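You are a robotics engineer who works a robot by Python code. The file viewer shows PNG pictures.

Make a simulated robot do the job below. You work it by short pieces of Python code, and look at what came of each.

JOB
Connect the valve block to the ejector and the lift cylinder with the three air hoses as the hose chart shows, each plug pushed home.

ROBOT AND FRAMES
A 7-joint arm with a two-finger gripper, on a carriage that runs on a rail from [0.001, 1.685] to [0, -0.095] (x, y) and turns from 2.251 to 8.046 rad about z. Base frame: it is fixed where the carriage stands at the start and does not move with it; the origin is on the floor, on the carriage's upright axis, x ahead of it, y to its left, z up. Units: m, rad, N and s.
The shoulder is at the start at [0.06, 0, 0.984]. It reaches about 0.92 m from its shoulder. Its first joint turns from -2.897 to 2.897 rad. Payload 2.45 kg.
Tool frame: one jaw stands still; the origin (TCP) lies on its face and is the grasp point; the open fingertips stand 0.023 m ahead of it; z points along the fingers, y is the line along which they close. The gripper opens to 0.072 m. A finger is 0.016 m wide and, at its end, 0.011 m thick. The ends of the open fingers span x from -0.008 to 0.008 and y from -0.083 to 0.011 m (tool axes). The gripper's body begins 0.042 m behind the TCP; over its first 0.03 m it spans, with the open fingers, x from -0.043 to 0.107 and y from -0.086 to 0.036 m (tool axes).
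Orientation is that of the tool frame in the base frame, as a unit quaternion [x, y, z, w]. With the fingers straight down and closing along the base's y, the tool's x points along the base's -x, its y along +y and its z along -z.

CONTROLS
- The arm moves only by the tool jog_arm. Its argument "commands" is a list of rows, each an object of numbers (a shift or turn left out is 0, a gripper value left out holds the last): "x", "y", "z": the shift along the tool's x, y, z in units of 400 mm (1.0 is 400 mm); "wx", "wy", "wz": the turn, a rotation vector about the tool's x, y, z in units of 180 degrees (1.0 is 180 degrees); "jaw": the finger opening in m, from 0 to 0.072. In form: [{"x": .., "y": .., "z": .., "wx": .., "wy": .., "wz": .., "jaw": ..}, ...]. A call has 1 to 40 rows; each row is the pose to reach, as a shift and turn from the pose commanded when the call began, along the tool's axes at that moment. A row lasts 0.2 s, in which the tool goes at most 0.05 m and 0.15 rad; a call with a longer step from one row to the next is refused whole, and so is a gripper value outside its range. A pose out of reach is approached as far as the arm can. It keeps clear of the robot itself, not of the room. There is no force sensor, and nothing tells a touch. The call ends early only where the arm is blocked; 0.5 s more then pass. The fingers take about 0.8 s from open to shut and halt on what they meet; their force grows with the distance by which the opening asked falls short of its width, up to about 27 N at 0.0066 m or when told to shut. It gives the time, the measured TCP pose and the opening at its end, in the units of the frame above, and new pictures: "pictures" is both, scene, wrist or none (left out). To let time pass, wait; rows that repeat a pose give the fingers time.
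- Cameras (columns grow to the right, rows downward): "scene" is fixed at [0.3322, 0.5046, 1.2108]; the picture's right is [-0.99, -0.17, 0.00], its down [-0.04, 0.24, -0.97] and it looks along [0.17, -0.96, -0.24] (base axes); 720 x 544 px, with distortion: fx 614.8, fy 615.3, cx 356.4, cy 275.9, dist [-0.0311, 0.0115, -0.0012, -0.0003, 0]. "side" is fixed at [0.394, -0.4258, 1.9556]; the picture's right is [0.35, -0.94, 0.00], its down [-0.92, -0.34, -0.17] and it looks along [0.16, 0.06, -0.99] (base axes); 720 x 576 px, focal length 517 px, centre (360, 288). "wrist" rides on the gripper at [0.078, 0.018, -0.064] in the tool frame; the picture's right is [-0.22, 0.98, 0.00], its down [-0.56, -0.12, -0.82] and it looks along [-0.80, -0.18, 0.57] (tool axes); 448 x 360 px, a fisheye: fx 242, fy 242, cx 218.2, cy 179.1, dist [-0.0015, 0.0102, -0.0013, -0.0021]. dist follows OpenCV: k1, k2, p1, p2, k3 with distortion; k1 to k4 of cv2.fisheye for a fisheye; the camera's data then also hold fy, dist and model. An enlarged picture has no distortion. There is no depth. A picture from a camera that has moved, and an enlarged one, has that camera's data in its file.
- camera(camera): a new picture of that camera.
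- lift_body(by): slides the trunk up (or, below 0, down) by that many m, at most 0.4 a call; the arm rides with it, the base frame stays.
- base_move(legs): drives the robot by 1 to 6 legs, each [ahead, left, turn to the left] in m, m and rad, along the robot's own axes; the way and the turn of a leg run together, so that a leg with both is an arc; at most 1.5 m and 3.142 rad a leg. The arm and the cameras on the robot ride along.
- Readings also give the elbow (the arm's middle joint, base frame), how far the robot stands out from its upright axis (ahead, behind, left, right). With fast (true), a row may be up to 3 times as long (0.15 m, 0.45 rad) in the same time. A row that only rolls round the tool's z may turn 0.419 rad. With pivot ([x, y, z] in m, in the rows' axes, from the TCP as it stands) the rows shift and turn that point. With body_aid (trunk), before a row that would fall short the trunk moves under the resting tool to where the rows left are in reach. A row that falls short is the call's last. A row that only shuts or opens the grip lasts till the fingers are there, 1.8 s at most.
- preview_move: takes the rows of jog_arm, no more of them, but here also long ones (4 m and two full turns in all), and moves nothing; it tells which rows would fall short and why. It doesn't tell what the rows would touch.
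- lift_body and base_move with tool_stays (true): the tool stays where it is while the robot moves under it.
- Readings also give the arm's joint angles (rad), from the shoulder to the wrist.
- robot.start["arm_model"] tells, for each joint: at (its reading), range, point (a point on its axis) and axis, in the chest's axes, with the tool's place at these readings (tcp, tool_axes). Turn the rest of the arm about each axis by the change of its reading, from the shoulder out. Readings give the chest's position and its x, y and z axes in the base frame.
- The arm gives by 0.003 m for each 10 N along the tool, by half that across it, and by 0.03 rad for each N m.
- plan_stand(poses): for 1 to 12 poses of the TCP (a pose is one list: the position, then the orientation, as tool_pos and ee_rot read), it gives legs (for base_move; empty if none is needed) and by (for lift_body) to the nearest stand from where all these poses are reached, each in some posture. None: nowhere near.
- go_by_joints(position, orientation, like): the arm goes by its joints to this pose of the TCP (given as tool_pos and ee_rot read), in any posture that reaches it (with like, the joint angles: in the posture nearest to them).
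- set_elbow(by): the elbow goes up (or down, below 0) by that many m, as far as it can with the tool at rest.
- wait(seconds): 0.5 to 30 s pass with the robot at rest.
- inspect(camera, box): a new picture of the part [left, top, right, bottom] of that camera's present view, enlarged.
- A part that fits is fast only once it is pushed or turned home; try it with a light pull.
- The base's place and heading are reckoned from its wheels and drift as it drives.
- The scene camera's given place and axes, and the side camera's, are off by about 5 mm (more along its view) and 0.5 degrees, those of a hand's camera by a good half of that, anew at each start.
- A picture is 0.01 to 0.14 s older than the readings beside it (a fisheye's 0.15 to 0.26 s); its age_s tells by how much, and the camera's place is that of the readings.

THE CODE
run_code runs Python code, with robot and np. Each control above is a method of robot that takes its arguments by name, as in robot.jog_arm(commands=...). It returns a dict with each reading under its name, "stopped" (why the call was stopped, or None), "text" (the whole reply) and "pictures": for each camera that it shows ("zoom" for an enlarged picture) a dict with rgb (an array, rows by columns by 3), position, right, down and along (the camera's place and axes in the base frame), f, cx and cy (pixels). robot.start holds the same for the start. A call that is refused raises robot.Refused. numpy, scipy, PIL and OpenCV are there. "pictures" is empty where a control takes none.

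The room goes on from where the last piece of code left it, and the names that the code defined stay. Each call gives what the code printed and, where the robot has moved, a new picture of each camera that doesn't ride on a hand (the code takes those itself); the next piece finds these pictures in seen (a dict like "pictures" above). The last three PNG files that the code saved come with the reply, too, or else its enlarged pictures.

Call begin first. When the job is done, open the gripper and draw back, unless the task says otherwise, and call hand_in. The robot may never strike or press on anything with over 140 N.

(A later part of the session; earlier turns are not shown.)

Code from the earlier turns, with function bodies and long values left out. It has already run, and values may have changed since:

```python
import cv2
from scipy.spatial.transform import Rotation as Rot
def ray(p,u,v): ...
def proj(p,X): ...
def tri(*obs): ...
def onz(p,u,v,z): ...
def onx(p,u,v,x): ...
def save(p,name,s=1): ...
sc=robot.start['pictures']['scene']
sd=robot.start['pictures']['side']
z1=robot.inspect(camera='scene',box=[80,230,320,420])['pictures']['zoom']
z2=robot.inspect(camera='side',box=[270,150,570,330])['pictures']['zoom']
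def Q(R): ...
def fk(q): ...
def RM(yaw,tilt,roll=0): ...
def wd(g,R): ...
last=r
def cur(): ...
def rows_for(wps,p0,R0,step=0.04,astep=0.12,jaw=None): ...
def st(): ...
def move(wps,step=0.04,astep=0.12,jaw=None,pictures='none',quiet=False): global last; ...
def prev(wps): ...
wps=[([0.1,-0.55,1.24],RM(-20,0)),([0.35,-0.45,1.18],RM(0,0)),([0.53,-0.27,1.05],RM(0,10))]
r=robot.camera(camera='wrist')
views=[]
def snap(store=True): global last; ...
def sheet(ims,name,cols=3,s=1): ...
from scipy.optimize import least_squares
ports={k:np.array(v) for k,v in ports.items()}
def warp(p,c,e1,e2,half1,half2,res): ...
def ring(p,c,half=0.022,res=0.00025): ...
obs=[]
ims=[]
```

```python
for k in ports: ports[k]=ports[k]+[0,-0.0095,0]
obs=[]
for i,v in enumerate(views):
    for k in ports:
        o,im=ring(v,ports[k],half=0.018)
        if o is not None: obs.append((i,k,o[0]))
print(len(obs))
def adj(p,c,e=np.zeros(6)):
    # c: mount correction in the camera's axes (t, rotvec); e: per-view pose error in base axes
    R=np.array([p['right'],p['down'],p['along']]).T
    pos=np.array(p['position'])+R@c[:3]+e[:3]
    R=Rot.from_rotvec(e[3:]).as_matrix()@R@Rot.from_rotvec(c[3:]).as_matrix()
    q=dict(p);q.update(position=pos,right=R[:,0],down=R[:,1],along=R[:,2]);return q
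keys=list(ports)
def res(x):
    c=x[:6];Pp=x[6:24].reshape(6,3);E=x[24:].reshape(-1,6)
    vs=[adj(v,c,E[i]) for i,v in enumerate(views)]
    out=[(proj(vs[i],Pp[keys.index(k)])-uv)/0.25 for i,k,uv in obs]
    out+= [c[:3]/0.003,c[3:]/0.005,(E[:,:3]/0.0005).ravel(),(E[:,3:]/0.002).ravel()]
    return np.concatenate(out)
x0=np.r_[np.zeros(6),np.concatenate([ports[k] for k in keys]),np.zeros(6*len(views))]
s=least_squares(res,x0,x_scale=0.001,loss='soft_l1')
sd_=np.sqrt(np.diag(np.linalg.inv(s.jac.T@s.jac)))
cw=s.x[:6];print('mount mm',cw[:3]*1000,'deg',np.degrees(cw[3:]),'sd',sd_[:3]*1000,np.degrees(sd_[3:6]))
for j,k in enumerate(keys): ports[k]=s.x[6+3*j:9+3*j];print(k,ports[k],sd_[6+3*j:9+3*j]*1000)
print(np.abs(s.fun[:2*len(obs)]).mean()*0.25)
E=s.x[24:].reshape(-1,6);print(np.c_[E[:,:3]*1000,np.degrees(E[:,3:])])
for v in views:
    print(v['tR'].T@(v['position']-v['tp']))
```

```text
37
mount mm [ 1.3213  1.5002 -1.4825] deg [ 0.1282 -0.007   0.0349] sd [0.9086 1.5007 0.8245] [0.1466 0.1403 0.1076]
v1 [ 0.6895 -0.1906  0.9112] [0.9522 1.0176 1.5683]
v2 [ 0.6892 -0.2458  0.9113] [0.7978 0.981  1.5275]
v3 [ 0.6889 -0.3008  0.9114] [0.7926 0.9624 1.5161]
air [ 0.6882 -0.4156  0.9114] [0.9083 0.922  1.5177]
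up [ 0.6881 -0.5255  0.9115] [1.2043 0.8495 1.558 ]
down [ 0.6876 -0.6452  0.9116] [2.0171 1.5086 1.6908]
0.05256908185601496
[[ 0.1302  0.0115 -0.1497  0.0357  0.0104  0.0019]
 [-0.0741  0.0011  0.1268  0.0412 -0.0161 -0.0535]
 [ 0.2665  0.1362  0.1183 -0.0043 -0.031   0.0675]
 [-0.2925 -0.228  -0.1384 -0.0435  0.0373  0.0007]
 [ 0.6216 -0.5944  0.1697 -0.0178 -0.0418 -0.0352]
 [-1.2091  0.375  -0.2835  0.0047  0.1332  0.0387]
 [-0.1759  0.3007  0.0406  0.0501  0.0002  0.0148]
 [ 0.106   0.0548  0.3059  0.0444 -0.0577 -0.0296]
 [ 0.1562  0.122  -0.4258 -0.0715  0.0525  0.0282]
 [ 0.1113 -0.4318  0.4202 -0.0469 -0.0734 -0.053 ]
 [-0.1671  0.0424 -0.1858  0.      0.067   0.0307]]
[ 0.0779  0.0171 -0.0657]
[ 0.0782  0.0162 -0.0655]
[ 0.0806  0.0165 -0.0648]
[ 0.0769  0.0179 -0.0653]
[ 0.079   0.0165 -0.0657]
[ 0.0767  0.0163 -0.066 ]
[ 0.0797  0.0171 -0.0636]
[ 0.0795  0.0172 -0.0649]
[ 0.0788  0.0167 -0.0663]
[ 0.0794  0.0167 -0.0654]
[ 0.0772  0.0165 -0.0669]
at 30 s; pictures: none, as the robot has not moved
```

```python
tg=[([0.60,-0.215,0.95],RM(0,20)),([0.62,-0.16,0.94],RM(-25,20)),([0.62,-0.27,0.94],RM(30,20)),([0.63,-0.325,0.93],RM(0,25)),([0.60,-0.36,0.98],RM(-30,10)),([0.62,-0.44,0.93],RM(0,25,-15)),([0.60,-0.48,0.95],RM(25,20,-10)),([0.61,-0.56,0.93],RM(0,25,-20)),([0.58,-0.55,0.97],RM(-35,15,0)),([0.52,-0.42,0.98],RM(0,25,15))]
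def T(p,R):
    M=np.eye(4);M[:3,:3]=R;M[:3,3]=p;return M
def camT(v):
    R=np.array([v['right'],v['down'],v['along']]).T
    return T(v['position'],Rot.from_matrix(R).as_matrix())
mounts=[np.linalg.inv(T(v['tp'],v['tR']))@camT(v) for v in views]
Mc=T(np.mean([m[:3,3] for m in mounts],0),Rot.from_matrix([m[:3,:3] for m in mounts]).mean().as_matrix());print(Mc)
D=[np.eye(4)]
for i,(p,R) in enumerate(tg): D.append(D[-1]@np.linalg.inv(T(views[i]['tp'],views[i]['tR']))@T(p,R))
def dif(Aa,Bb): return np.r_[(Aa[:3,3]-Bb[:3,3])*1000,np.degrees(Rot.from_matrix(Aa[:3,:3]@Bb[:3,:3].T).as_rotvec())]
T0=T(views[0]['tp'],views[0]['tR'])
def mk(x): return T0@T(x[:3],Rot.from_rotvec(x[3:]).as_matrix())
s2=least_squares(lambda x:np.concatenate([dif(T(v['tp'],v['tR']),mk(x)@D[i])*[1,1,1,5,5,5] for i,v in enumerate(views)]),np.zeros(6),x_scale=0.001)
C0=mk(s2.x)
for i,v in enumerate(views):
    print(i,dif(T(v['tp'],v['tR']),C0@D[i]).round(2),dif(camT(v)@np.linalg.inv(Mc),C0@D[i]).round(2),dif(camT(adj(v,np.zeros(6),E[i]))@np.linalg.inv(Mc),C0@D[i]).round(2)[:3])
CMD=C0@D[-1];print(CMD)
```

```text
[[-0.2179 -0.5594 -0.7997  0.0785]
 [ 0.976  -0.1257 -0.1779  0.0168]
 [-0.001  -0.8193  0.5734 -0.0654]
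 [ 0.      0.      0.      1.    ]]
0 [-1.49 -1.49 -0.78 -0.02  0.21 -0.04] [-0.93 -1.19 -0.42 -0.01  0.22 -0.05] [-0.8  -1.15 -0.6 ]
1 [-0.51 -1.16  0.04 -0.15  0.28  0.05] [-0.26 -1.57  0.12 -0.06  0.32  0.15] [-0.34 -1.63  0.26]
2 [ 1.28 -0.78  1.61  0.15 -0.19  0.14] [-0.45 -0.37  0.24  0.13 -0.11  0.12] [-0.1  -0.14  0.41]
3 [-1.54 -1.78  0.9  -0.05 -0.15 -0.12] [-0.64 -0.1   1.48  0.07 -0.24 -0.17] [-0.96 -0.35  1.25]
4 [-0.22  2.29 -0.02 -0.16 -0.1  -0.14] [-0.72  2.04  0.02 -0.11 -0.12 -0.13] [-0.09  1.38  0.26]
5 [ 0.29  0.71 -0.77 -0.19  0.05  0.08] [ 1.49 -0.6  -0.01 -0.15  0.07  0.01] [ 0.2  -0.18 -0.45]
6 [ 0.65  0.47  2.77  0.23  0.25 -0.  ] [ 0.36  0.16  0.6   0.14  0.25 -0.01] [0.19 0.51 0.62]
7 [ 0.32 -0.1   0.19 -0.19 -0.17 -0.2 ] [-0.38 -0.06 -0.64 -0.21 -0.24 -0.14] [-0.23 -0.04 -0.22]
8 [ 0.39  1.21 -1.02 -0.17  0.22 -0.09] [-0.15  1.46 -0.41 -0.19  0.22 -0.04] [ 0.    1.61 -0.9 ]
9 [ 0.77  0.58 -1.62 -0.01 -0.14 -0.05] [-0.18  0.8  -1.98 -0.07  0.   -0.16] [-0.07  0.27 -1.41]
10 [ 0.06  0.04 -1.3  -0.06  0.04 -0.01] [ 0.71 -0.53  0.41  0.03  0.03  0.05] [ 0.52 -0.43  0.11]
[[-0.9074 -0.0003  0.4203  0.5191]
 [ 0.1086  0.9659  0.2352 -0.4206]
 [-0.406   0.259  -0.8764  0.9818]
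 [ 0.      0.      0.      1.    ]]
at 30 s; pictures: none, as the robot has not moved
```

```python
def move(wps,step=0.04,astep=0.12,jaw=None,quiet=False,hold=0):
    global last,CMD
    p0,R0=CMD[:3,3].copy(),CMD[:3,:3].copy()
    rows=rows_for(wps,p0,R0,step,astep,jaw);rows+= [rows[-1]]*hold
    assert len(rows)<=40,len(rows)
    last=robot.jog_arm(commands=rows)
    Rt=[w[1] for w in wps if w[1] is not None]
    CMD=T(wps[-1][0],Rt[-1] if Rt else R0)
    d=dif(T(*cur()),CMD)
    if last['stopped']:
        print(last['text']);CMD=T(*cur())
    if not quiet or last['stopped']:
        st();print('   err',d.round(1))
    return last
def grip(j,n=3):
    global last
    last=robot.jog_arm(commands=[dict(jaw=float(j))]*n);print('jaw',last['gripper_width'],last['stopped'])
def snap(store=False,w=0.5):
    global last
    if w: last=robot.wait(seconds=w)
    p=robot.camera(camera='wrist')['pictures']['wrist'];p['tp'],p['tR']=cur()
    p['T']=camT(p)@np.linalg.inv(Mc);p['cmd']=CMD.copy()
    q=adj(p,cw);q['raw']=p
    if store: views.append(p)
    return q
L=[]
move([([0.54,-0.25,1.02],RM(30,20)),([0.56,-0.10,0.97],RM(60,10))]);L.append(snap())
move([([0.60,-0.12,0.94],RM(90,10))]);L.append(snap())
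move([([0.635,-0.045,0.93],RM(90,15))]);L.append(snap())
sheet([v['rgb'] for v in L],'sheet.png',3)
sheet([warp(v,[0.59,-0.06,0.865],[0,-1,0],[-1,0,0],0.1,0.06,0.0002) for v in L],'sheet2.png',1)
```

```text
t 32.6 tcp [ 0.5602 -0.0984  0.972 ] w 0.0721 q [-0.054, 0.731, 0.803, 1.854, -0.789, 0.822, -0.74] chest z 1.0547 stop None
   err [ 0.2  1.6  2.  -0.1  0.  -0.2]
t 34.4 tcp [ 0.6    -0.1192  0.9408] w 0.0721 q [-0.031, 0.922, 0.866, 1.646, -0.915, 1.038, -1.374] chest z 1.0547 stop None
   err [ 0.   0.8  0.8 -0.   0.1  0.1]
t 35.9 tcp [ 0.6351 -0.0444  0.9311] w 0.0721 q [-0.169, 1.025, 0.892, 1.496, -0.895, 1.061, -1.332] chest z 1.0547 stop None
   err [0.1 0.6 1.1 0.  0.2 0. ]
at 36 s; pictures: scene, side, sheet.png, sheet2.png
```

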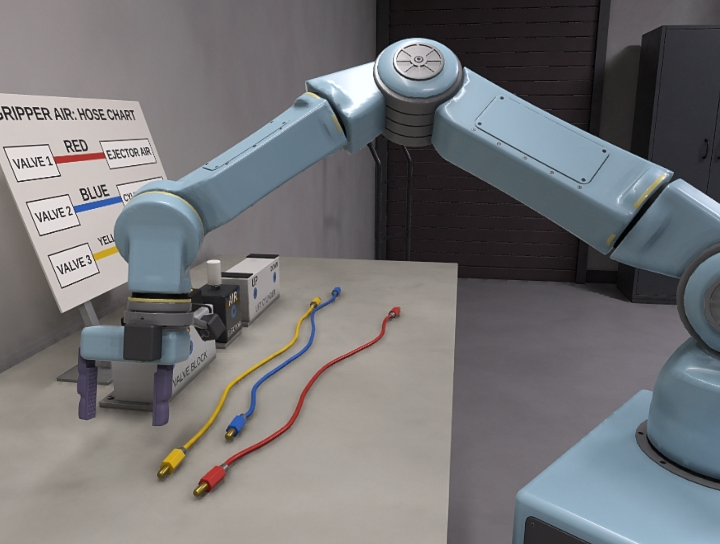

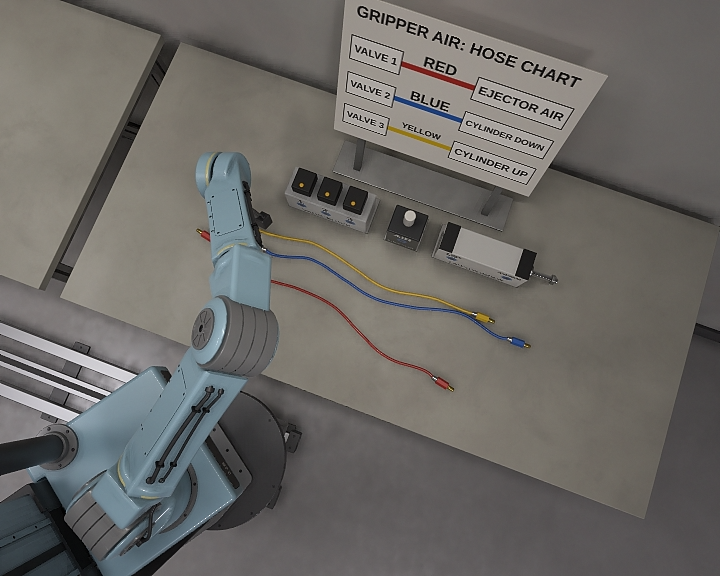

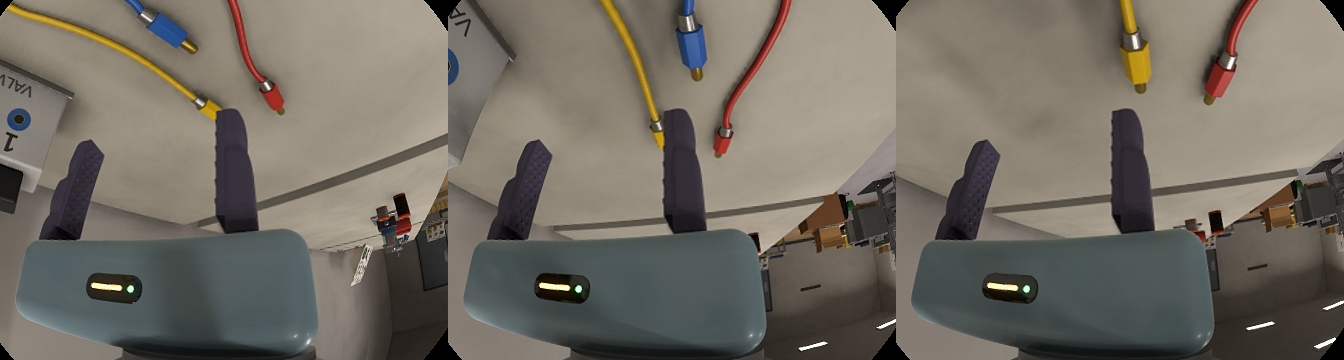

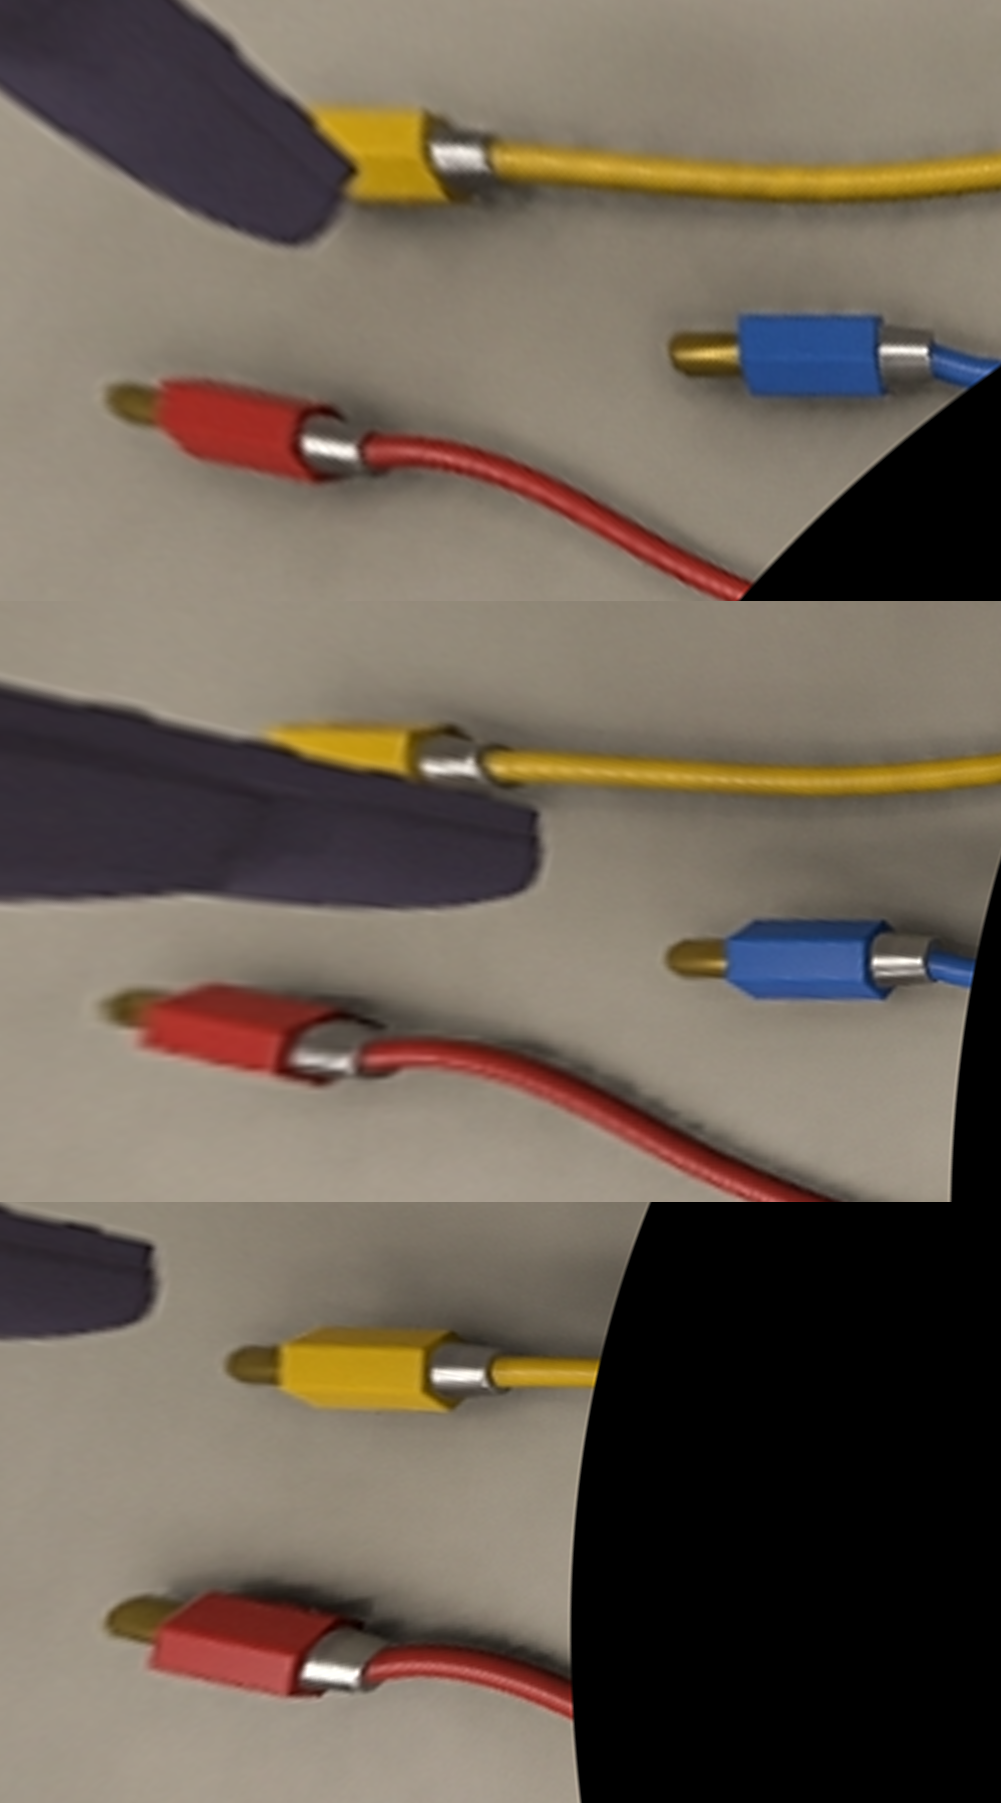

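```python
ZP=0.8683;GZ=0.0200
def plug_lines(c,n,up=[0,0,1]):
    c=np.array(c,float);n=np.array(n,float);n/=np.linalg.norm(n);s=np.cross(up,n);s/=np.linalg.norm(s);u=np.cross(n,s)
    def circ(a,r,k): return [c+a*n+r*(np.cos(t)*s+np.sin(t)*u) for t in np.linspace(0,2*np.pi,k+1)]
    Ls=[circ(-0.014,0.008,6),circ(0.014,0.008,6),circ(0.026,0.004,12),[c-0.024*n,c+0.028*n]]
    return Ls
def draw(im,p,Ls,s=1,off=(0,0),col=(0,255,0)):
    for l in Ls:
        uv=(proj(p,np.array(l))-off+0.5)*s-0.5
        cv2.polylines(im,[np.round(uv*16).astype(np.int32)],False,col,1,cv2.LINE_AA,4)
    return im
def crop(p,box,s,Ls=None):
    im=cv2.resize(p['rgb'][box[1]:box[3],box[0]:box[2]],None,fx=s,fy=s,interpolation=cv2.INTER_CUBIC)
    if Ls: draw(im,p,Ls,s,box[:2])
    return im
def nvec(yaw): return np.array([np.cos(np.radians(yaw)),np.sin(np.radians(yaw)),0])
def tcp_for(c,R,g): return np.array(c)-R@np.array(g)
def zoom(cam,X,half=45):
    p=sc if cam=='scene' else sd
    u,v=proj(p,X);hh=half*p['rgb'].shape[0]/p['rgb'].shape[1]
    return robot.inspect(camera=cam,box=[int(u-half),int(v-hh),int(u+half),int(v+hh)])['pictures']['zoom']
c=np.array([0.6166,-0.0387,ZP]);yaw=88.5;R=RM(yaw,20)
grip(0.03)
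move([(tcp_for(c+[0,0,0.022],R,[0,-0.012,GZ]),R)],step=0.02)
v=snap();print(dif(v['T'],CMD))
save(crop(v,[120,0,320,180],4,plug_lines(c,nvec(yaw))),'w.png')
zs=zoom('scene',c+[0,0,0.015],60);save(zs,'z.png')
```

```text
jaw 0.0306 None
t 38.3 tcp [ 0.6045 -0.0435  0.9098] w 0.0306 q [-0.086, 1.031, 0.925, 1.655, -0.853, 0.88, -1.234] chest z 1.0547 stop None
   err [ 0.1  1.7  0.7 -0.2 -0.3 -0.3]
[-1.2961  0.6857 -0.2877 -0.2446 -0.1798 -0.2459]
at 39 s; pictures: scene, side, w.png, z.png
```

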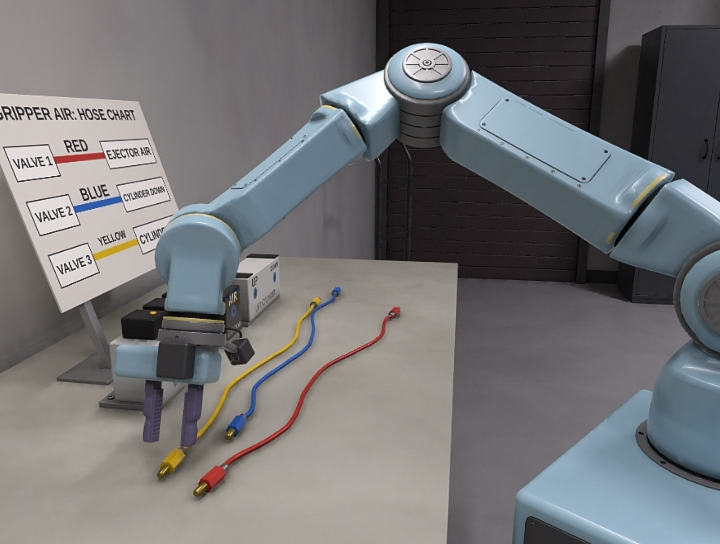

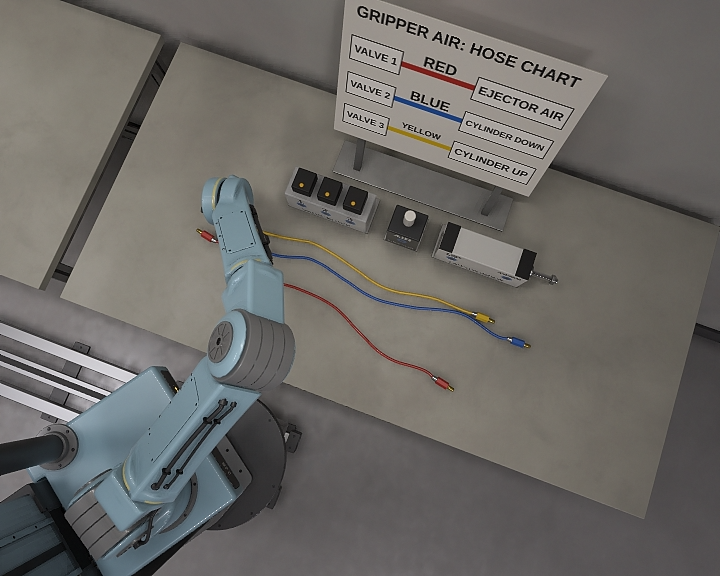

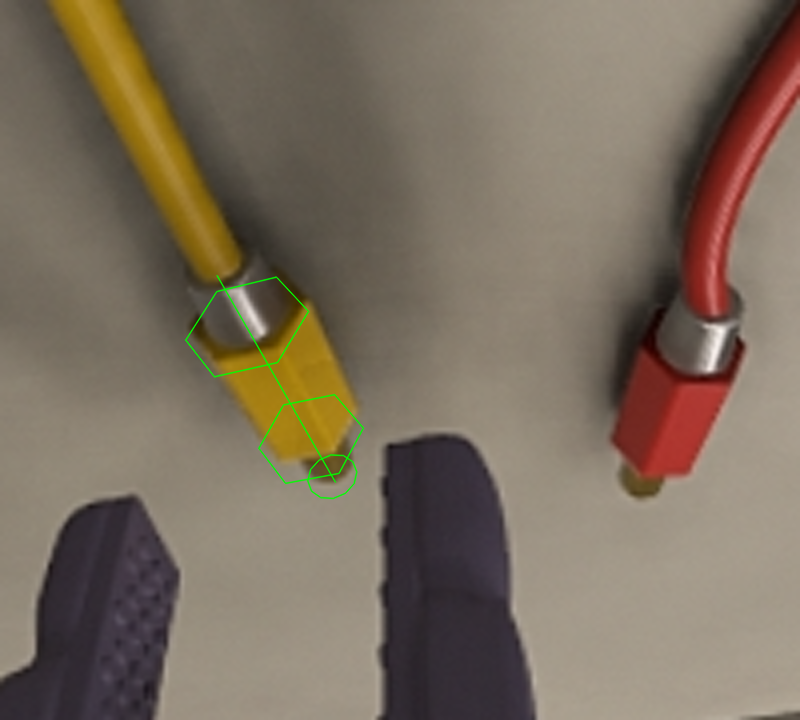

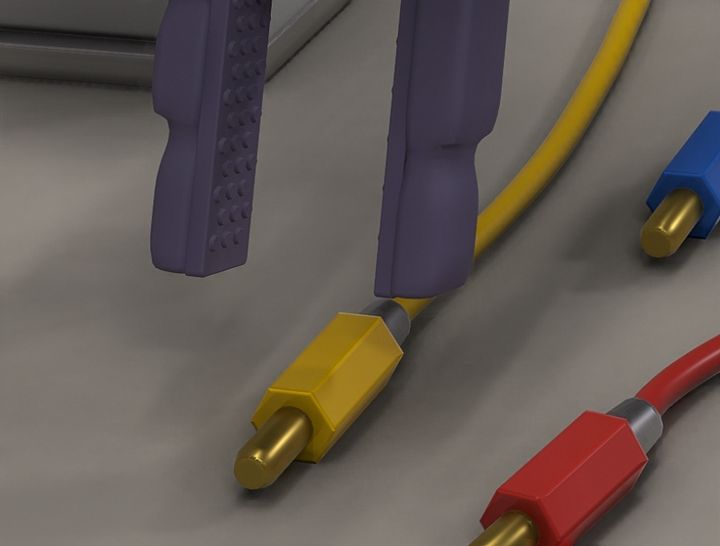

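```python
def unc(u,v,box=(120,0),s=4): return ((u+0.5)/s-0.5+box[0],(v+0.5)/s-0.5+box[1])
# (scene zoom px, wrist crop px)
feat={'rear top +x':((338,313),(210,358)),'rear top -x':((381,317),(277,343)),'rear side -x':((403,352),(308,303)),'front top +x':((268,389),(278,459)),'front side -x':((335,430),(358,410)),
 'mov front':((204,277),(179,573)),'mov rear':((246,263),(135,496))}
Ti=np.linalg.inv(v['T'])
for k,(a,b) in feat.items():
    X,e=tri((zs,*a),(v,*unc(*b)));print(k,X,e,'tool',(Ti@np.r_[X,1])[:3]*1000)
# fingertip corners as seen by the wrist camera with and without the mount correction
for cc in (np.zeros(6),cw):
    vv=adj(v['raw'],cc)
    for g in ([0.008,0,0.023],[0.008,-0.0306,0.023],[-0.008,-0.0306,0.023]):
        print(g,(proj(vv,(v['T']@np.r_[g,1])[:3])-[120,0]+0.5)*4-0.5)
for g in ([-0.008,0,0.023],[0.008,-0.0306,0.023],[-0.008,-0.0306,0.023]):
    print(g,proj(zs,(v['T']@np.r_[g,1])[:3]))
save(crop(v,[130,90,250,170],8),'w.png')
```

```text
rear top +x [ 0.625  -0.0471  0.8688] [0.0022, 0.0022] tool [ 15.316  -21.8553  37.0479]
rear top -x [ 0.6162 -0.0468  0.869 ] [0.0025, 0.0025] tool [ 15.2398 -13.0254  36.8441]
rear side -x [ 0.6121 -0.0462  0.8629] [0.0025, 0.0025] tool [16.8576 -8.8843 42.7503]
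front top +x [ 0.6251 -0.0203  0.8693] [0.0021, 0.0021] tool [-10.0225 -21.1276  45.6408]
front side -x [ 0.6125 -0.0198  0.8631] [0.0023, 0.0023] tool [-8.0913 -8.5119 51.5164]
mov front [ 0.6387 -0.0248  0.8873] [0.0014, 0.0014] tool [-12.3013 -34.8631  27.3735]
mov rear [ 0.6386 -0.0393  0.882 ] [0.0015, 0.0015] tool [  3.1776 -35.2194  27.4719]
[0.008, 0, 0.023] [384.6884 452.9437]
[0.008, -0.0306, 0.023] [144.934  500.0517]
[-0.008, -0.0306, 0.023] [191.2762 584.1393]
[0.008, 0, 0.023] [373.634  446.4569]
[0.008, -0.0306, 0.023] [138.3085 493.7705]
[-0.008, -0.0306, 0.023] [184.4211 577.2573]
[-0.008, 0, 0.023] [408.4332 273.4882]
[0.008, -0.0306, 0.023] [291.8859 241.3035]
[-0.008, -0.0306, 0.023] [247.1515 255.2594]
at 39 s; pictures: w.png
```

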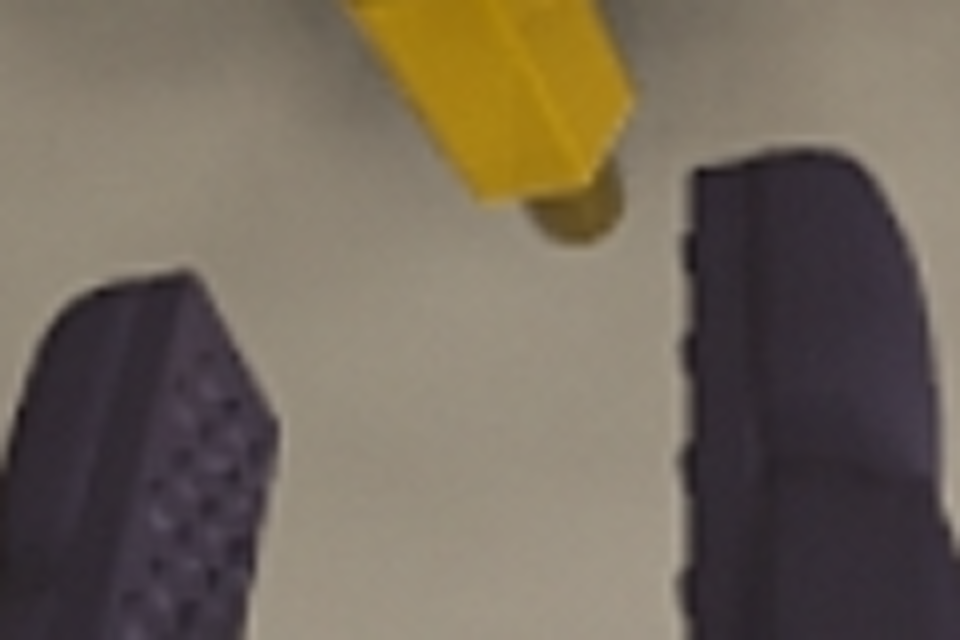

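```python
z3=None
# side zoom of the left plugs (from the start; box 180,190,300,280 at 6x)
def sidez(u,v): return ((u+0.5)/6-0.5+180,(v+0.5)/6-0.5+187)
def wpx(i,col,row):
    X=np.array([0.59,-0.06,0.865])+(col*0.0002-0.1)*np.array([0,-1,0])+((row-601*i)*0.0002-0.06)*np.array([-1,0,0])
    return proj(L[i],X)
r2=0.008*np.sin(np.pi/3)
# plug-frame points: (along nose, left, up)
W=[ # view, plug, local point, pixel
 (3,'y',(-0.014,-0.004,r2),unc(210,358)),(3,'y',(-0.014,0.004,r2),unc(277,343)),(3,'y',(-0.014,0.008,0),unc(308,303)),
 (3,'y',(0.014,-0.004,r2),unc(478,203,(130,90),8)),(3,'y',(0.014,0.004,r2),unc(588,184,(130,90),8)),(3,'y',(0.014,0.008,0),unc(636,100,(130,90),8)),
 (2,'y',(-0.014,-0.008,0),wpx(2,456,1332)),(2,'y',(-0.014,0.008,0),wpx(2,456,1412)),(2,'y',(0.014,-0.008,0),wpx(2,316,1328)),(2,'y',(0.014,0.008,0),wpx(2,316,1408)),
 (1,'b',(-0.014,-0.008,0),wpx(1,890,921)),(1,'b',(-0.014,0.008,0),wpx(1,890,999)),(1,'b',(0.014,-0.008,0),wpx(1,752,920)),(1,'b',(0.014,0.008,0),wpx(1,752,998)),
 (0,'b',(-0.014,-0.008,0),wpx(0,883,316)),(0,'b',(-0.014,0.008,0),wpx(0,886,395)),(0,'b',(0.014,-0.008,0),wpx(0,745,315)),(0,'b',(0.014,0.008,0),wpx(0,748,395)),
 (0,'y',(-0.014,0.008,0),wpx(0,452,203))]
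S=[('y',(0.014,-0.004,r2),(268,389)),('y',(0.014,0.004,r2),(311,393)),('y',(0.014,0.008,0),(335,430)),('y',(0.014,0.004,-r2),(316,463)),('y',(0.014,-0.008,0),(252,420)),
   ('y',(-0.014,-0.004,r2),(338,313)),('y',(-0.014,0.004,r2),(381,317)),('y',(-0.014,0.008,0),(403,352)),('b',(0.014,-0.004,r2),(662,171)),('b',(0.014,-0.008,0),(646,201)),('b',(0.014,0.004,-r2),(703,238))]
FS=[([-0.008,0.0007,0.023],(375,295)),([0.008,-0.0313,0.023],(246,263)),([-0.008,-0.0313,0.023],(204,277))]
FW=[([0.008,0.0007,0.023],unc(694,168,(130,90),8)),([0.008,-0.0313,0.023],unc(190,268,(130,90),8)),([-0.008,-0.0313,0.023],unc(280,425,(130,90),8))]
PS={'v1':(280,379),'v2':(332,336),'v3':(378,298),'air':(458,233),'up':(520,180),'down':(576,135)}
PD={'v1':(75,203),'v2':(133,224),'v3':(193,245),'air':(316,289),'up':(435,332),'down':(568,380)}
LV=[q['raw'] for q in L]+[v['raw']];allv=views+LV;nv=len(views)
def ppt(pl,g,z):
    n=nvec(pl[2]*1000);return np.array([pl[0],pl[1],z])+g[0]*n+g[1]*np.cross([0,0,1],n)+np.array([0,0,g[2]])
def res(x):
    c=x[:6];Pp=x[6:24].reshape(6,3);cs=x[24:30];cd=x[30:36];pl={'y':x[36:39],'b':x[39:42]};z=x[42];E=x[43:].reshape(-1,6)
    vs=[adj(q,c,E[i]) for i,q in enumerate(allv)]
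    out=[(proj(vs[i],Pp[keys.index(k)])-uv)/0.25 for i,k,uv in obs]
    out+=[(proj(vs[nv+i],ppt(pl[k],g,z))-uv)/0.7 for i,k,g,uv in W]
    a=adj(zs,cs);out+=[(proj(a,ppt(pl[k],g,z))-uv)/2 for k,g,uv in S]
    Tt=camT(adj(LV[3],np.zeros(6),E[nv+3]))@np.linalg.inv(Mc)
    out+=[(proj(a,(Tt@np.r_[g,1])[:3])-uv)/3 for g,uv in FS]
    out+=[(proj(vs[nv+3],(Tt@np.r_[g,1])[:3])-uv)/0.8 for g,uv in FW]
    a=adj(z1,cs);out+=[(proj(a,Pp[keys.index(k)])-uv)/1.0 for k,uv in PS.items()]
    a=adj(z2,cd);out+=[(proj(a,Pp[keys.index(k)])-uv)/1.0 for k,uv in PD.items()]
    out+= [c[:3]/0.003,c[3:]/0.005,cs[:3]/0.006,cs[3:]/0.009,cd[:3]/0.006,cd[3:]/0.009,(E[:,:3]/0.0005).ravel(),(E[:,3:]/0.0015).ravel()]
    return np.concatenate(out)
x0=np.r_[cw,np.concatenate([ports[k] for k in keys]),np.zeros(12),0.6166,-0.036,0.0885,0.579,-0.123,0.09,0.866,np.zeros(6*len(allv))]
s=least_squares(res,x0,x_scale=0.001,loss='soft_l1',max_nfev=30)
sd_=np.sqrt(np.diag(np.linalg.inv(s.jac.T@s.jac)))
x=s.x;print('mount',x[:3]*1000,np.degrees(x[3:6]),sd_[:3]*1000)
for j,k in enumerate(keys): print(k,x[6+3*j:9+3*j],sd_[6+3*j:9+3*j]*1000)
print('scene',x[24:27]*1000,np.degrees(x[27:30]),'side',x[30:33]*1000,np.degrees(x[33:36]))
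print('y',x[36:39],'b',x[39:42],'z',x[42],sd_[36:43]*1000)
print(s.fun[2*len(obs):2*len(obs)+2*(len(W)+len(S)+6+12)].round(1))
print(x[43:].reshape(-1,6)[nv:]*1000)
```

```text
mount [ 0.9358  2.0755 -2.1513] [0.1441 0.0175 0.0051] [0.4071 0.4435 0.6463]
v1 [ 0.6887 -0.1909  0.9119] [0.6184 0.5165 0.5557]
v2 [ 0.6885 -0.2461  0.9119] [0.5712 0.4866 0.5126]
v3 [ 0.6882 -0.301   0.9121] [0.5849 0.4698 0.4959]
air [ 0.6877 -0.4158  0.912 ] [0.7131 0.4634 0.5179]
up [ 0.6875 -0.5256  0.9122] [0.9085 0.489  0.5891]
down [ 0.687  -0.6452  0.9125] [1.2847 0.972  0.7465]
scene [ 5.1478 -3.3133 -2.9035] [-0.0393  0.2574  0.2899] side [ 1.9105 -0.0588 -2.0104] [0.0733 0.2266 0.2855]
y [ 0.6175 -0.0376  0.0888] b [ 0.5786 -0.1244  0.09  ] z 0.8655013168421737 [0.4705 0.6368 0.5432 0.4793 0.6006 0.6551 0.5225]
[ 0.5 -0.1 -1.4  0.1 -1.6 -3.3  1.3  1.3  0.4  1.1  0.5  0.3 -0.5 -0.2 -0.4  0.4  0.1 -0.3  0.1  0.2 -0.7 -0.1  0.2 -0.3 -0.1  0.3  0.7  0.2 -1.1
 -0.6  0.1 -0.3 -0.2 -0.4  0.7  0.2 -0.   0.2 -0.3  0.2 -0.6  0.4 -0.4  0.7  0.   0.7 -1.2  1.2  2.2 -2.5  1.1 -2.5  1.7 -1.8 -0.3  0.2 -1.   0.5
  0.5  0.3 -0.8 -0.2  1.2 -0.4  0.1 -0.3 -1.3 -0.3  0.9 -0.6  1.1  0.8 -0.1 -0.1 -0.1  0.1 -0.1  0.2  0.2 -0.8  0.   0.8 -0.2 -0.1 -0.  -0.2  0.5
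 -0.2 -0.9 -0.  -0.1  0.5  0.7  0.2 -0.2 -0.2]
[[-0.2794 -0.5062 -0.1416 -0.556   0.4627 -0.2258]
 [-0.0018 -0.0222  0.0978  0.0926  0.0054  0.0562]
 [ 0.6344 -0.0207 -0.0247 -0.0472 -0.376  -0.3174]
 [ 0.0085  0.8964  0.0677  0.4966 -0.0426  0.4816]]
at 39 s; pictures: none, as the robot has not moved
```

```python
cw=x[:6].copy();cs=x[24:30].copy();cd=x[30:36].copy()
for j,k in enumerate(keys): ports[k]=x[6+3*j:9+3*j].copy()
ZP=0.8655
sc0=sc;sd0=sd
def zoom(cam,X,half=45):
    cc=cs if cam=='scene' else cd
    p=adj(sc0 if cam=='scene' else sd0,cc)
    u,v=proj(p,X);hh=half*p['rgb'].shape[0]/p['rgb'].shape[1]
    return adj(robot.inspect(camera=cam,box=[int(u-half),int(v-hh),int(u+half),int(v+hh)])['pictures']['zoom'],cc)
c=np.array([0.6175,-0.0376,ZP]);yaw=88.8;R=RM(yaw,20)
move([(tcp_for(c+[0,0,0.012],R,[0,-0.012,GZ]),R),(tcp_for(c+[0,0,0.001],R,[0,-0.0105,GZ]),R)],step=0.006)
v=snap();print(dif(v['T'],CMD))
save(crop(v,[120,20,320,180],4,plug_lines(c,nvec(yaw))),'w.png')
zs=zoom('scene',c+[0,0,0.01],60);save(zs,'z.png')
```

```text
t 40.2 tcp [ 0.6066 -0.0446  0.885 ] w 0.0306 q [-0.103, 1.073, 0.897, 1.644, -0.867, 0.846, -1.232] chest z 1.0547 stop None
   err [-0.3 -0.4 -0.3 -0.3 -0.1 -0.1]
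[-0.4844 -0.5382 -0.9128 -0.1998 -0.1875 -0.0913]
at 41 s; pictures: scene, side, w.png, z.png
```

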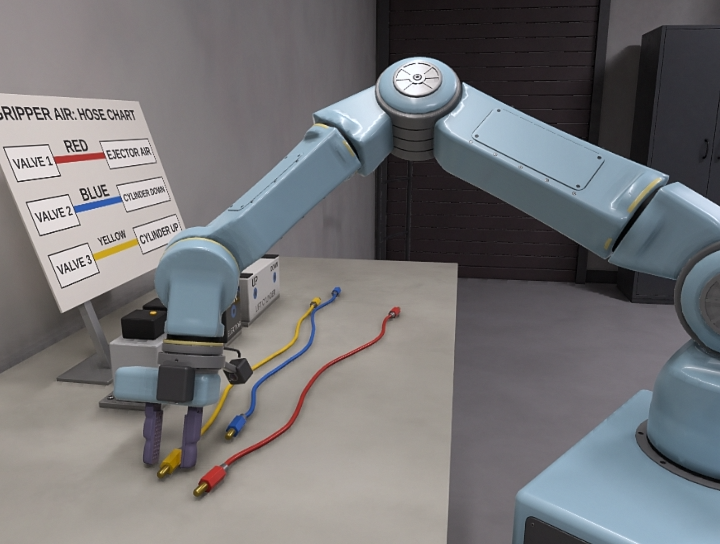

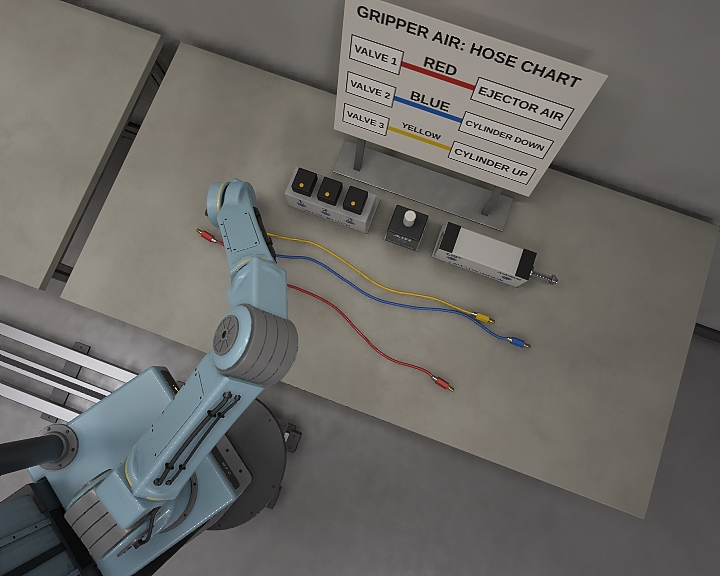

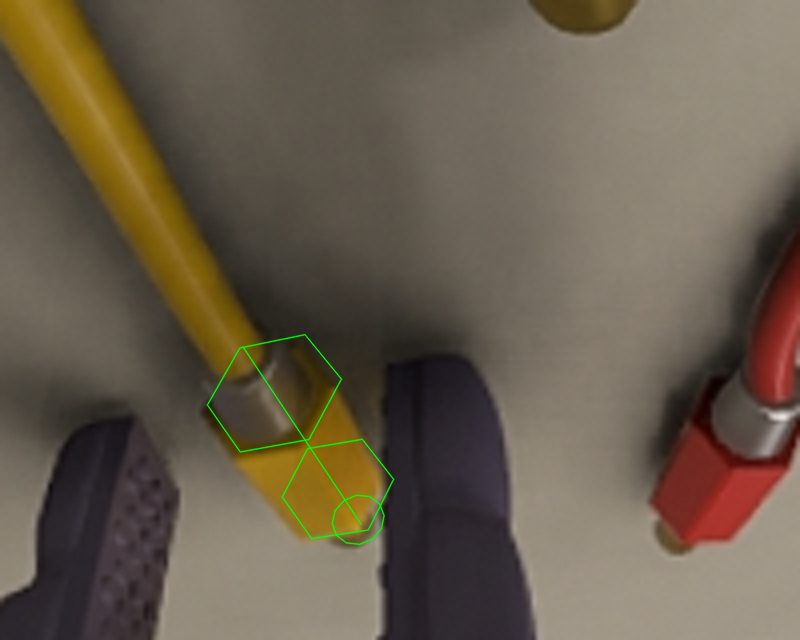

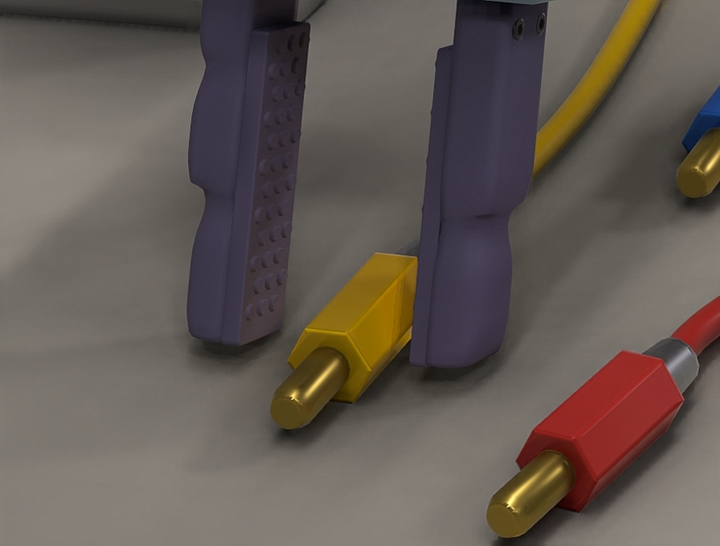

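```python
move([(tcp_for(c+[0,0,0.0003],R,[0,-0.0080,GZ]),R)],step=0.006)
grip(0.018,2);grip(0.0,3)
v0=snap()
move([(CMD[:3,3]+[0,0,0.04],R)],step=0.015)
v=snap();print(dif(v['T'],CMD))
def held(Tt,g=(0,-0.008,GZ),tilt=20):
    t=np.radians(tilt);return (Tt@np.r_[g,1])[:3],Tt[:3,:3]@np.array([-np.cos(t),0,np.sin(t)]),Tt[:3,:3]@np.array([-np.sin(t),0,-np.cos(t)])
sheet([crop(q,[140,40,280,180],4,plug_lines(*held(q['T']))) for q in (v0,v)],'w.png',2)
zs=zoom('scene',held(v['T'])[0],60);save(draw(zs['rgb'].copy(),zs,plug_lines(*held(v['T']))),'z.png')
```

```text
t 41.1 tcp [ 0.6097 -0.0431  0.8852] w 0.0306 q [-0.106, 1.079, 0.895, 1.632, -0.867, 0.853, -1.239] chest z 1.0548 stop None
   err [ 0.3  1.2  0.6 -0.3 -0.1 -0.1]
jaw 0.0173 None
jaw 0.0145 None
t 44.7 tcp [ 0.6091 -0.0443  0.924 ] w 0.0145 q [-0.079, 1.026, 0.953, 1.628, -0.864, 0.935, -1.26] chest z 1.0543 stop None
   err [-0.3 -0.  -0.6 -0.3 -0.1 -0.1]
[-1.0521 -0.3367 -0.015  -0.1269 -0.1151 -0.0768]
at 45 s; pictures: scene, side, w.png, z.png
```

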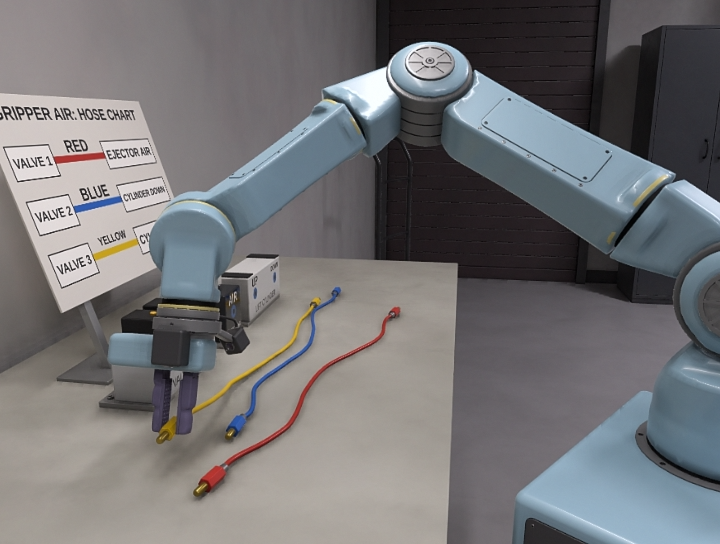

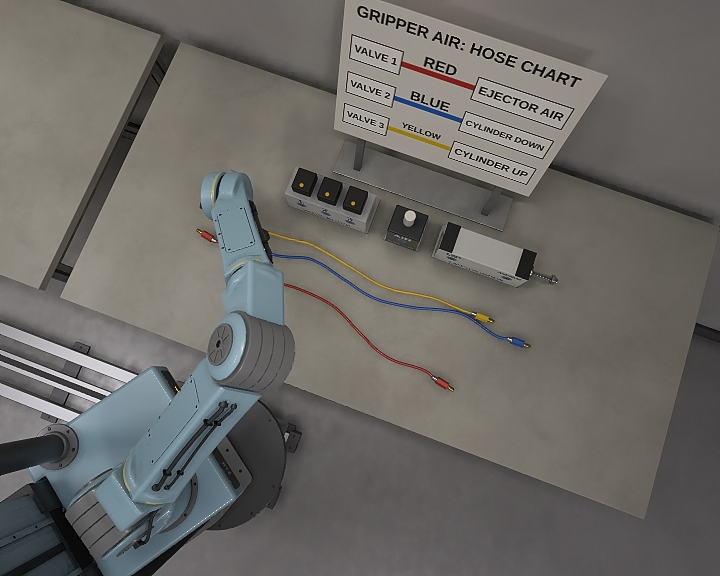

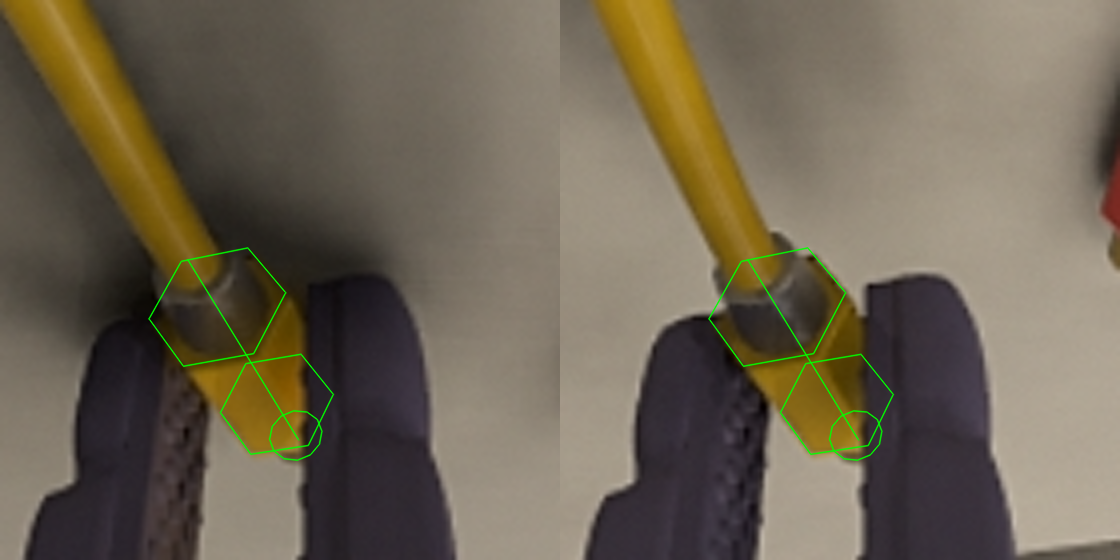

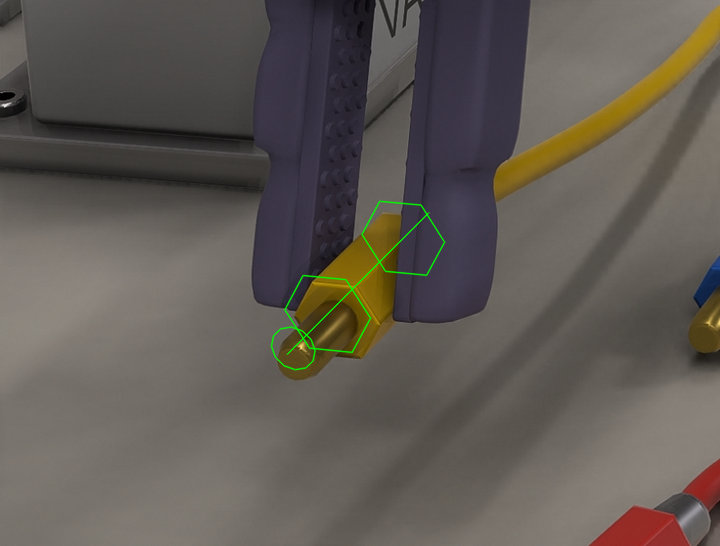

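```python
G=np.array([0,-0.0072,GZ])
def at(c,R,g=None): return (tcp_for(c,R,G if g is None else g),R)
R0_=RM(0,20)
move([at([0.60,-0.07,0.97],RM(80,20)),at([0.57,-0.16,0.99],RM(45,20)),at([0.57,-0.26,0.98],RM(10,20)),at([0.61,-0.301,0.935],R0_)],step=0.025,astep=0.08)
v=snap();save(v,'w.png',2)
zs=zoom('scene',held(v['T'],G)[0]+[0.02,0,0],60);save(draw(zs['rgb'].copy(),zs,plug_lines(*held(v['T'],G))),'z.png')
```

```text
t 50.1 tcp [ 0.6019 -0.2939  0.9533] w 0.0145 q [0.035, 0.712, 0.449, 1.78, -0.585, 0.461, -0.044] chest z 1.0543 stop None
   err [-1.3 -0.1 -0.5 -0.1  0.1 -0.1]
at 51 s; pictures: scene, side, w.png, z.png
```

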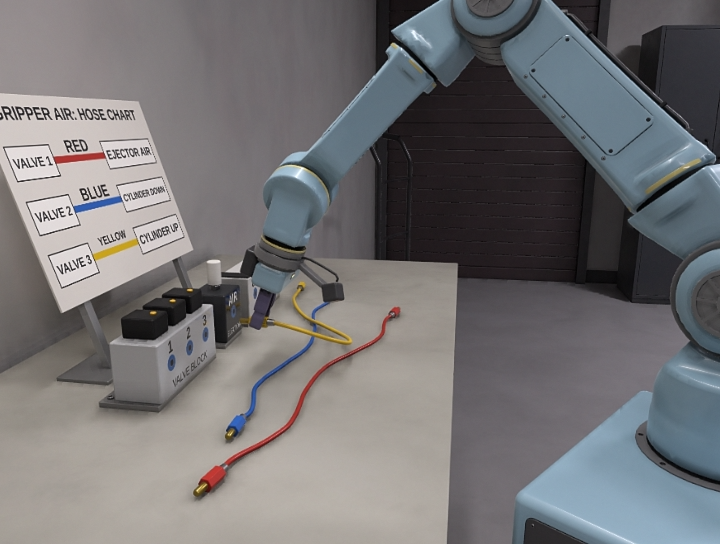

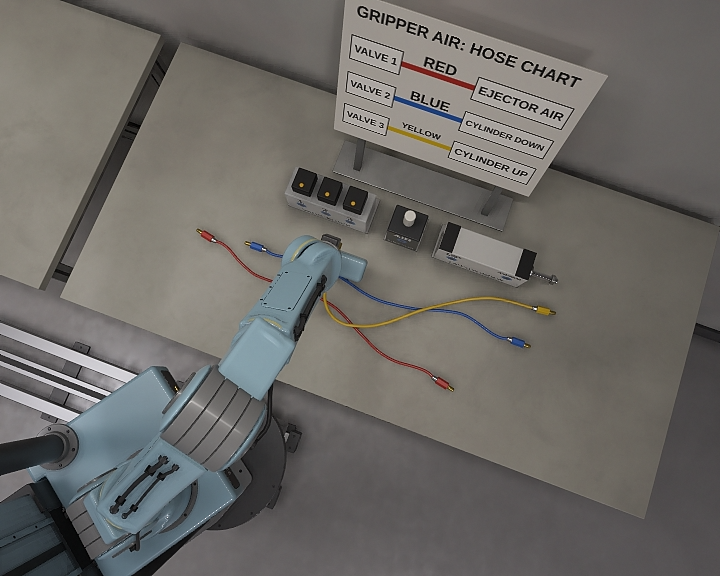

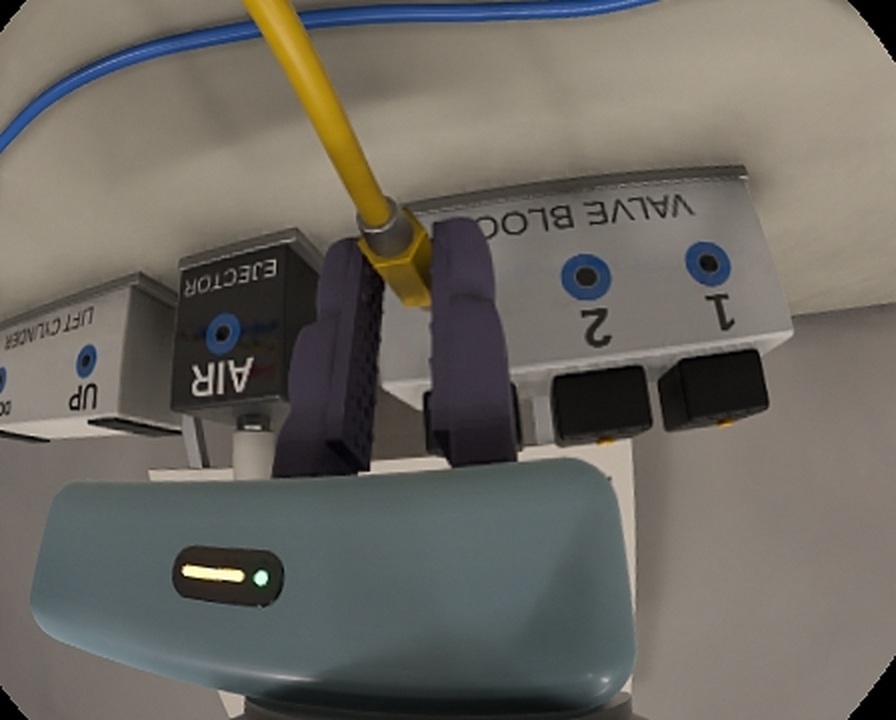

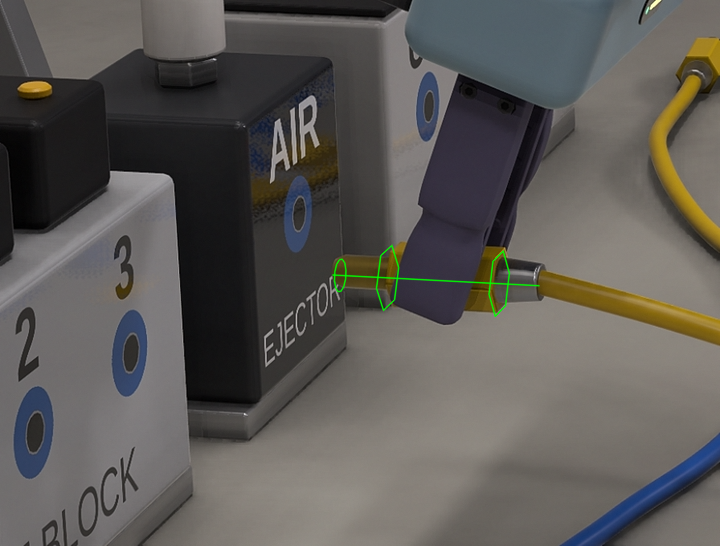

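```python
def port_lines(k):
    t=np.linspace(0,2*np.pi,25)
    return [[ports[k]+r_*np.array([0,np.cos(a),np.sin(a)]) for a in t] for r_ in (0.01,)]
def check(k,tilt=20,name='z.png',over=True):
    global v,zs
    v=snap();c,n,u=held(v['T'],G,tilt)
    print('tip-port mm',((c+0.028*n-ports[k])*1000).round(1),'n',n.round(3),'vs cmd',dif(v['T'],CMD).round(1))
    for kk in ports:
        o,_=ring(v,ports[kk],half=0.018)
        if o is not None: print('  ring',kk,((o[2]-ports[kk])*1000).round(1))
    zs=zoom('scene',ports[k]+[-0.022,0,0],40)
    im=zs['rgb'].copy()
    if over: draw(im,zs,plug_lines(c,n,u)+port_lines(k))
    sheet([zs['rgb'],im],name,2)
    sheet([crop(v,[140,60,280,200],4),crop(v,[140,60,280,200],4,plug_lines(c,n,u)+port_lines(k))],'w.png',2)
R0_=RM(-0.2,20)
move([at(ports['v3']+[-0.045,0,0],R0_),at(ports['v3']+[-0.032,0,0],R0_)],step=0.01)
check('v3')
```

```text
t 52.5 tcp [ 0.6499 -0.2937  0.9316] w 0.0145 q [-0.035, 0.831, 0.422, 1.604, -0.604, 0.524, -0.065] chest z 1.0543 stop None
   err [ 0.6  0.1  0.7 -0.1 -0.1  0.2]
tip-port mm [-3.2 -0.   0.6] n [ 1.    -0.003  0.   ] vs cmd [ 0.8  0.1  0.6 -0.3 -0.   0. ]
  ring v1 [ 0.  -0.5  0.8]
  ring v2 [ 0.  -0.1  0.8]
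  ring air [0.  0.8 1.3]
  ring up [0.  0.5 1.4]
at 53 s; pictures: scene, side, z.png, w.png
```

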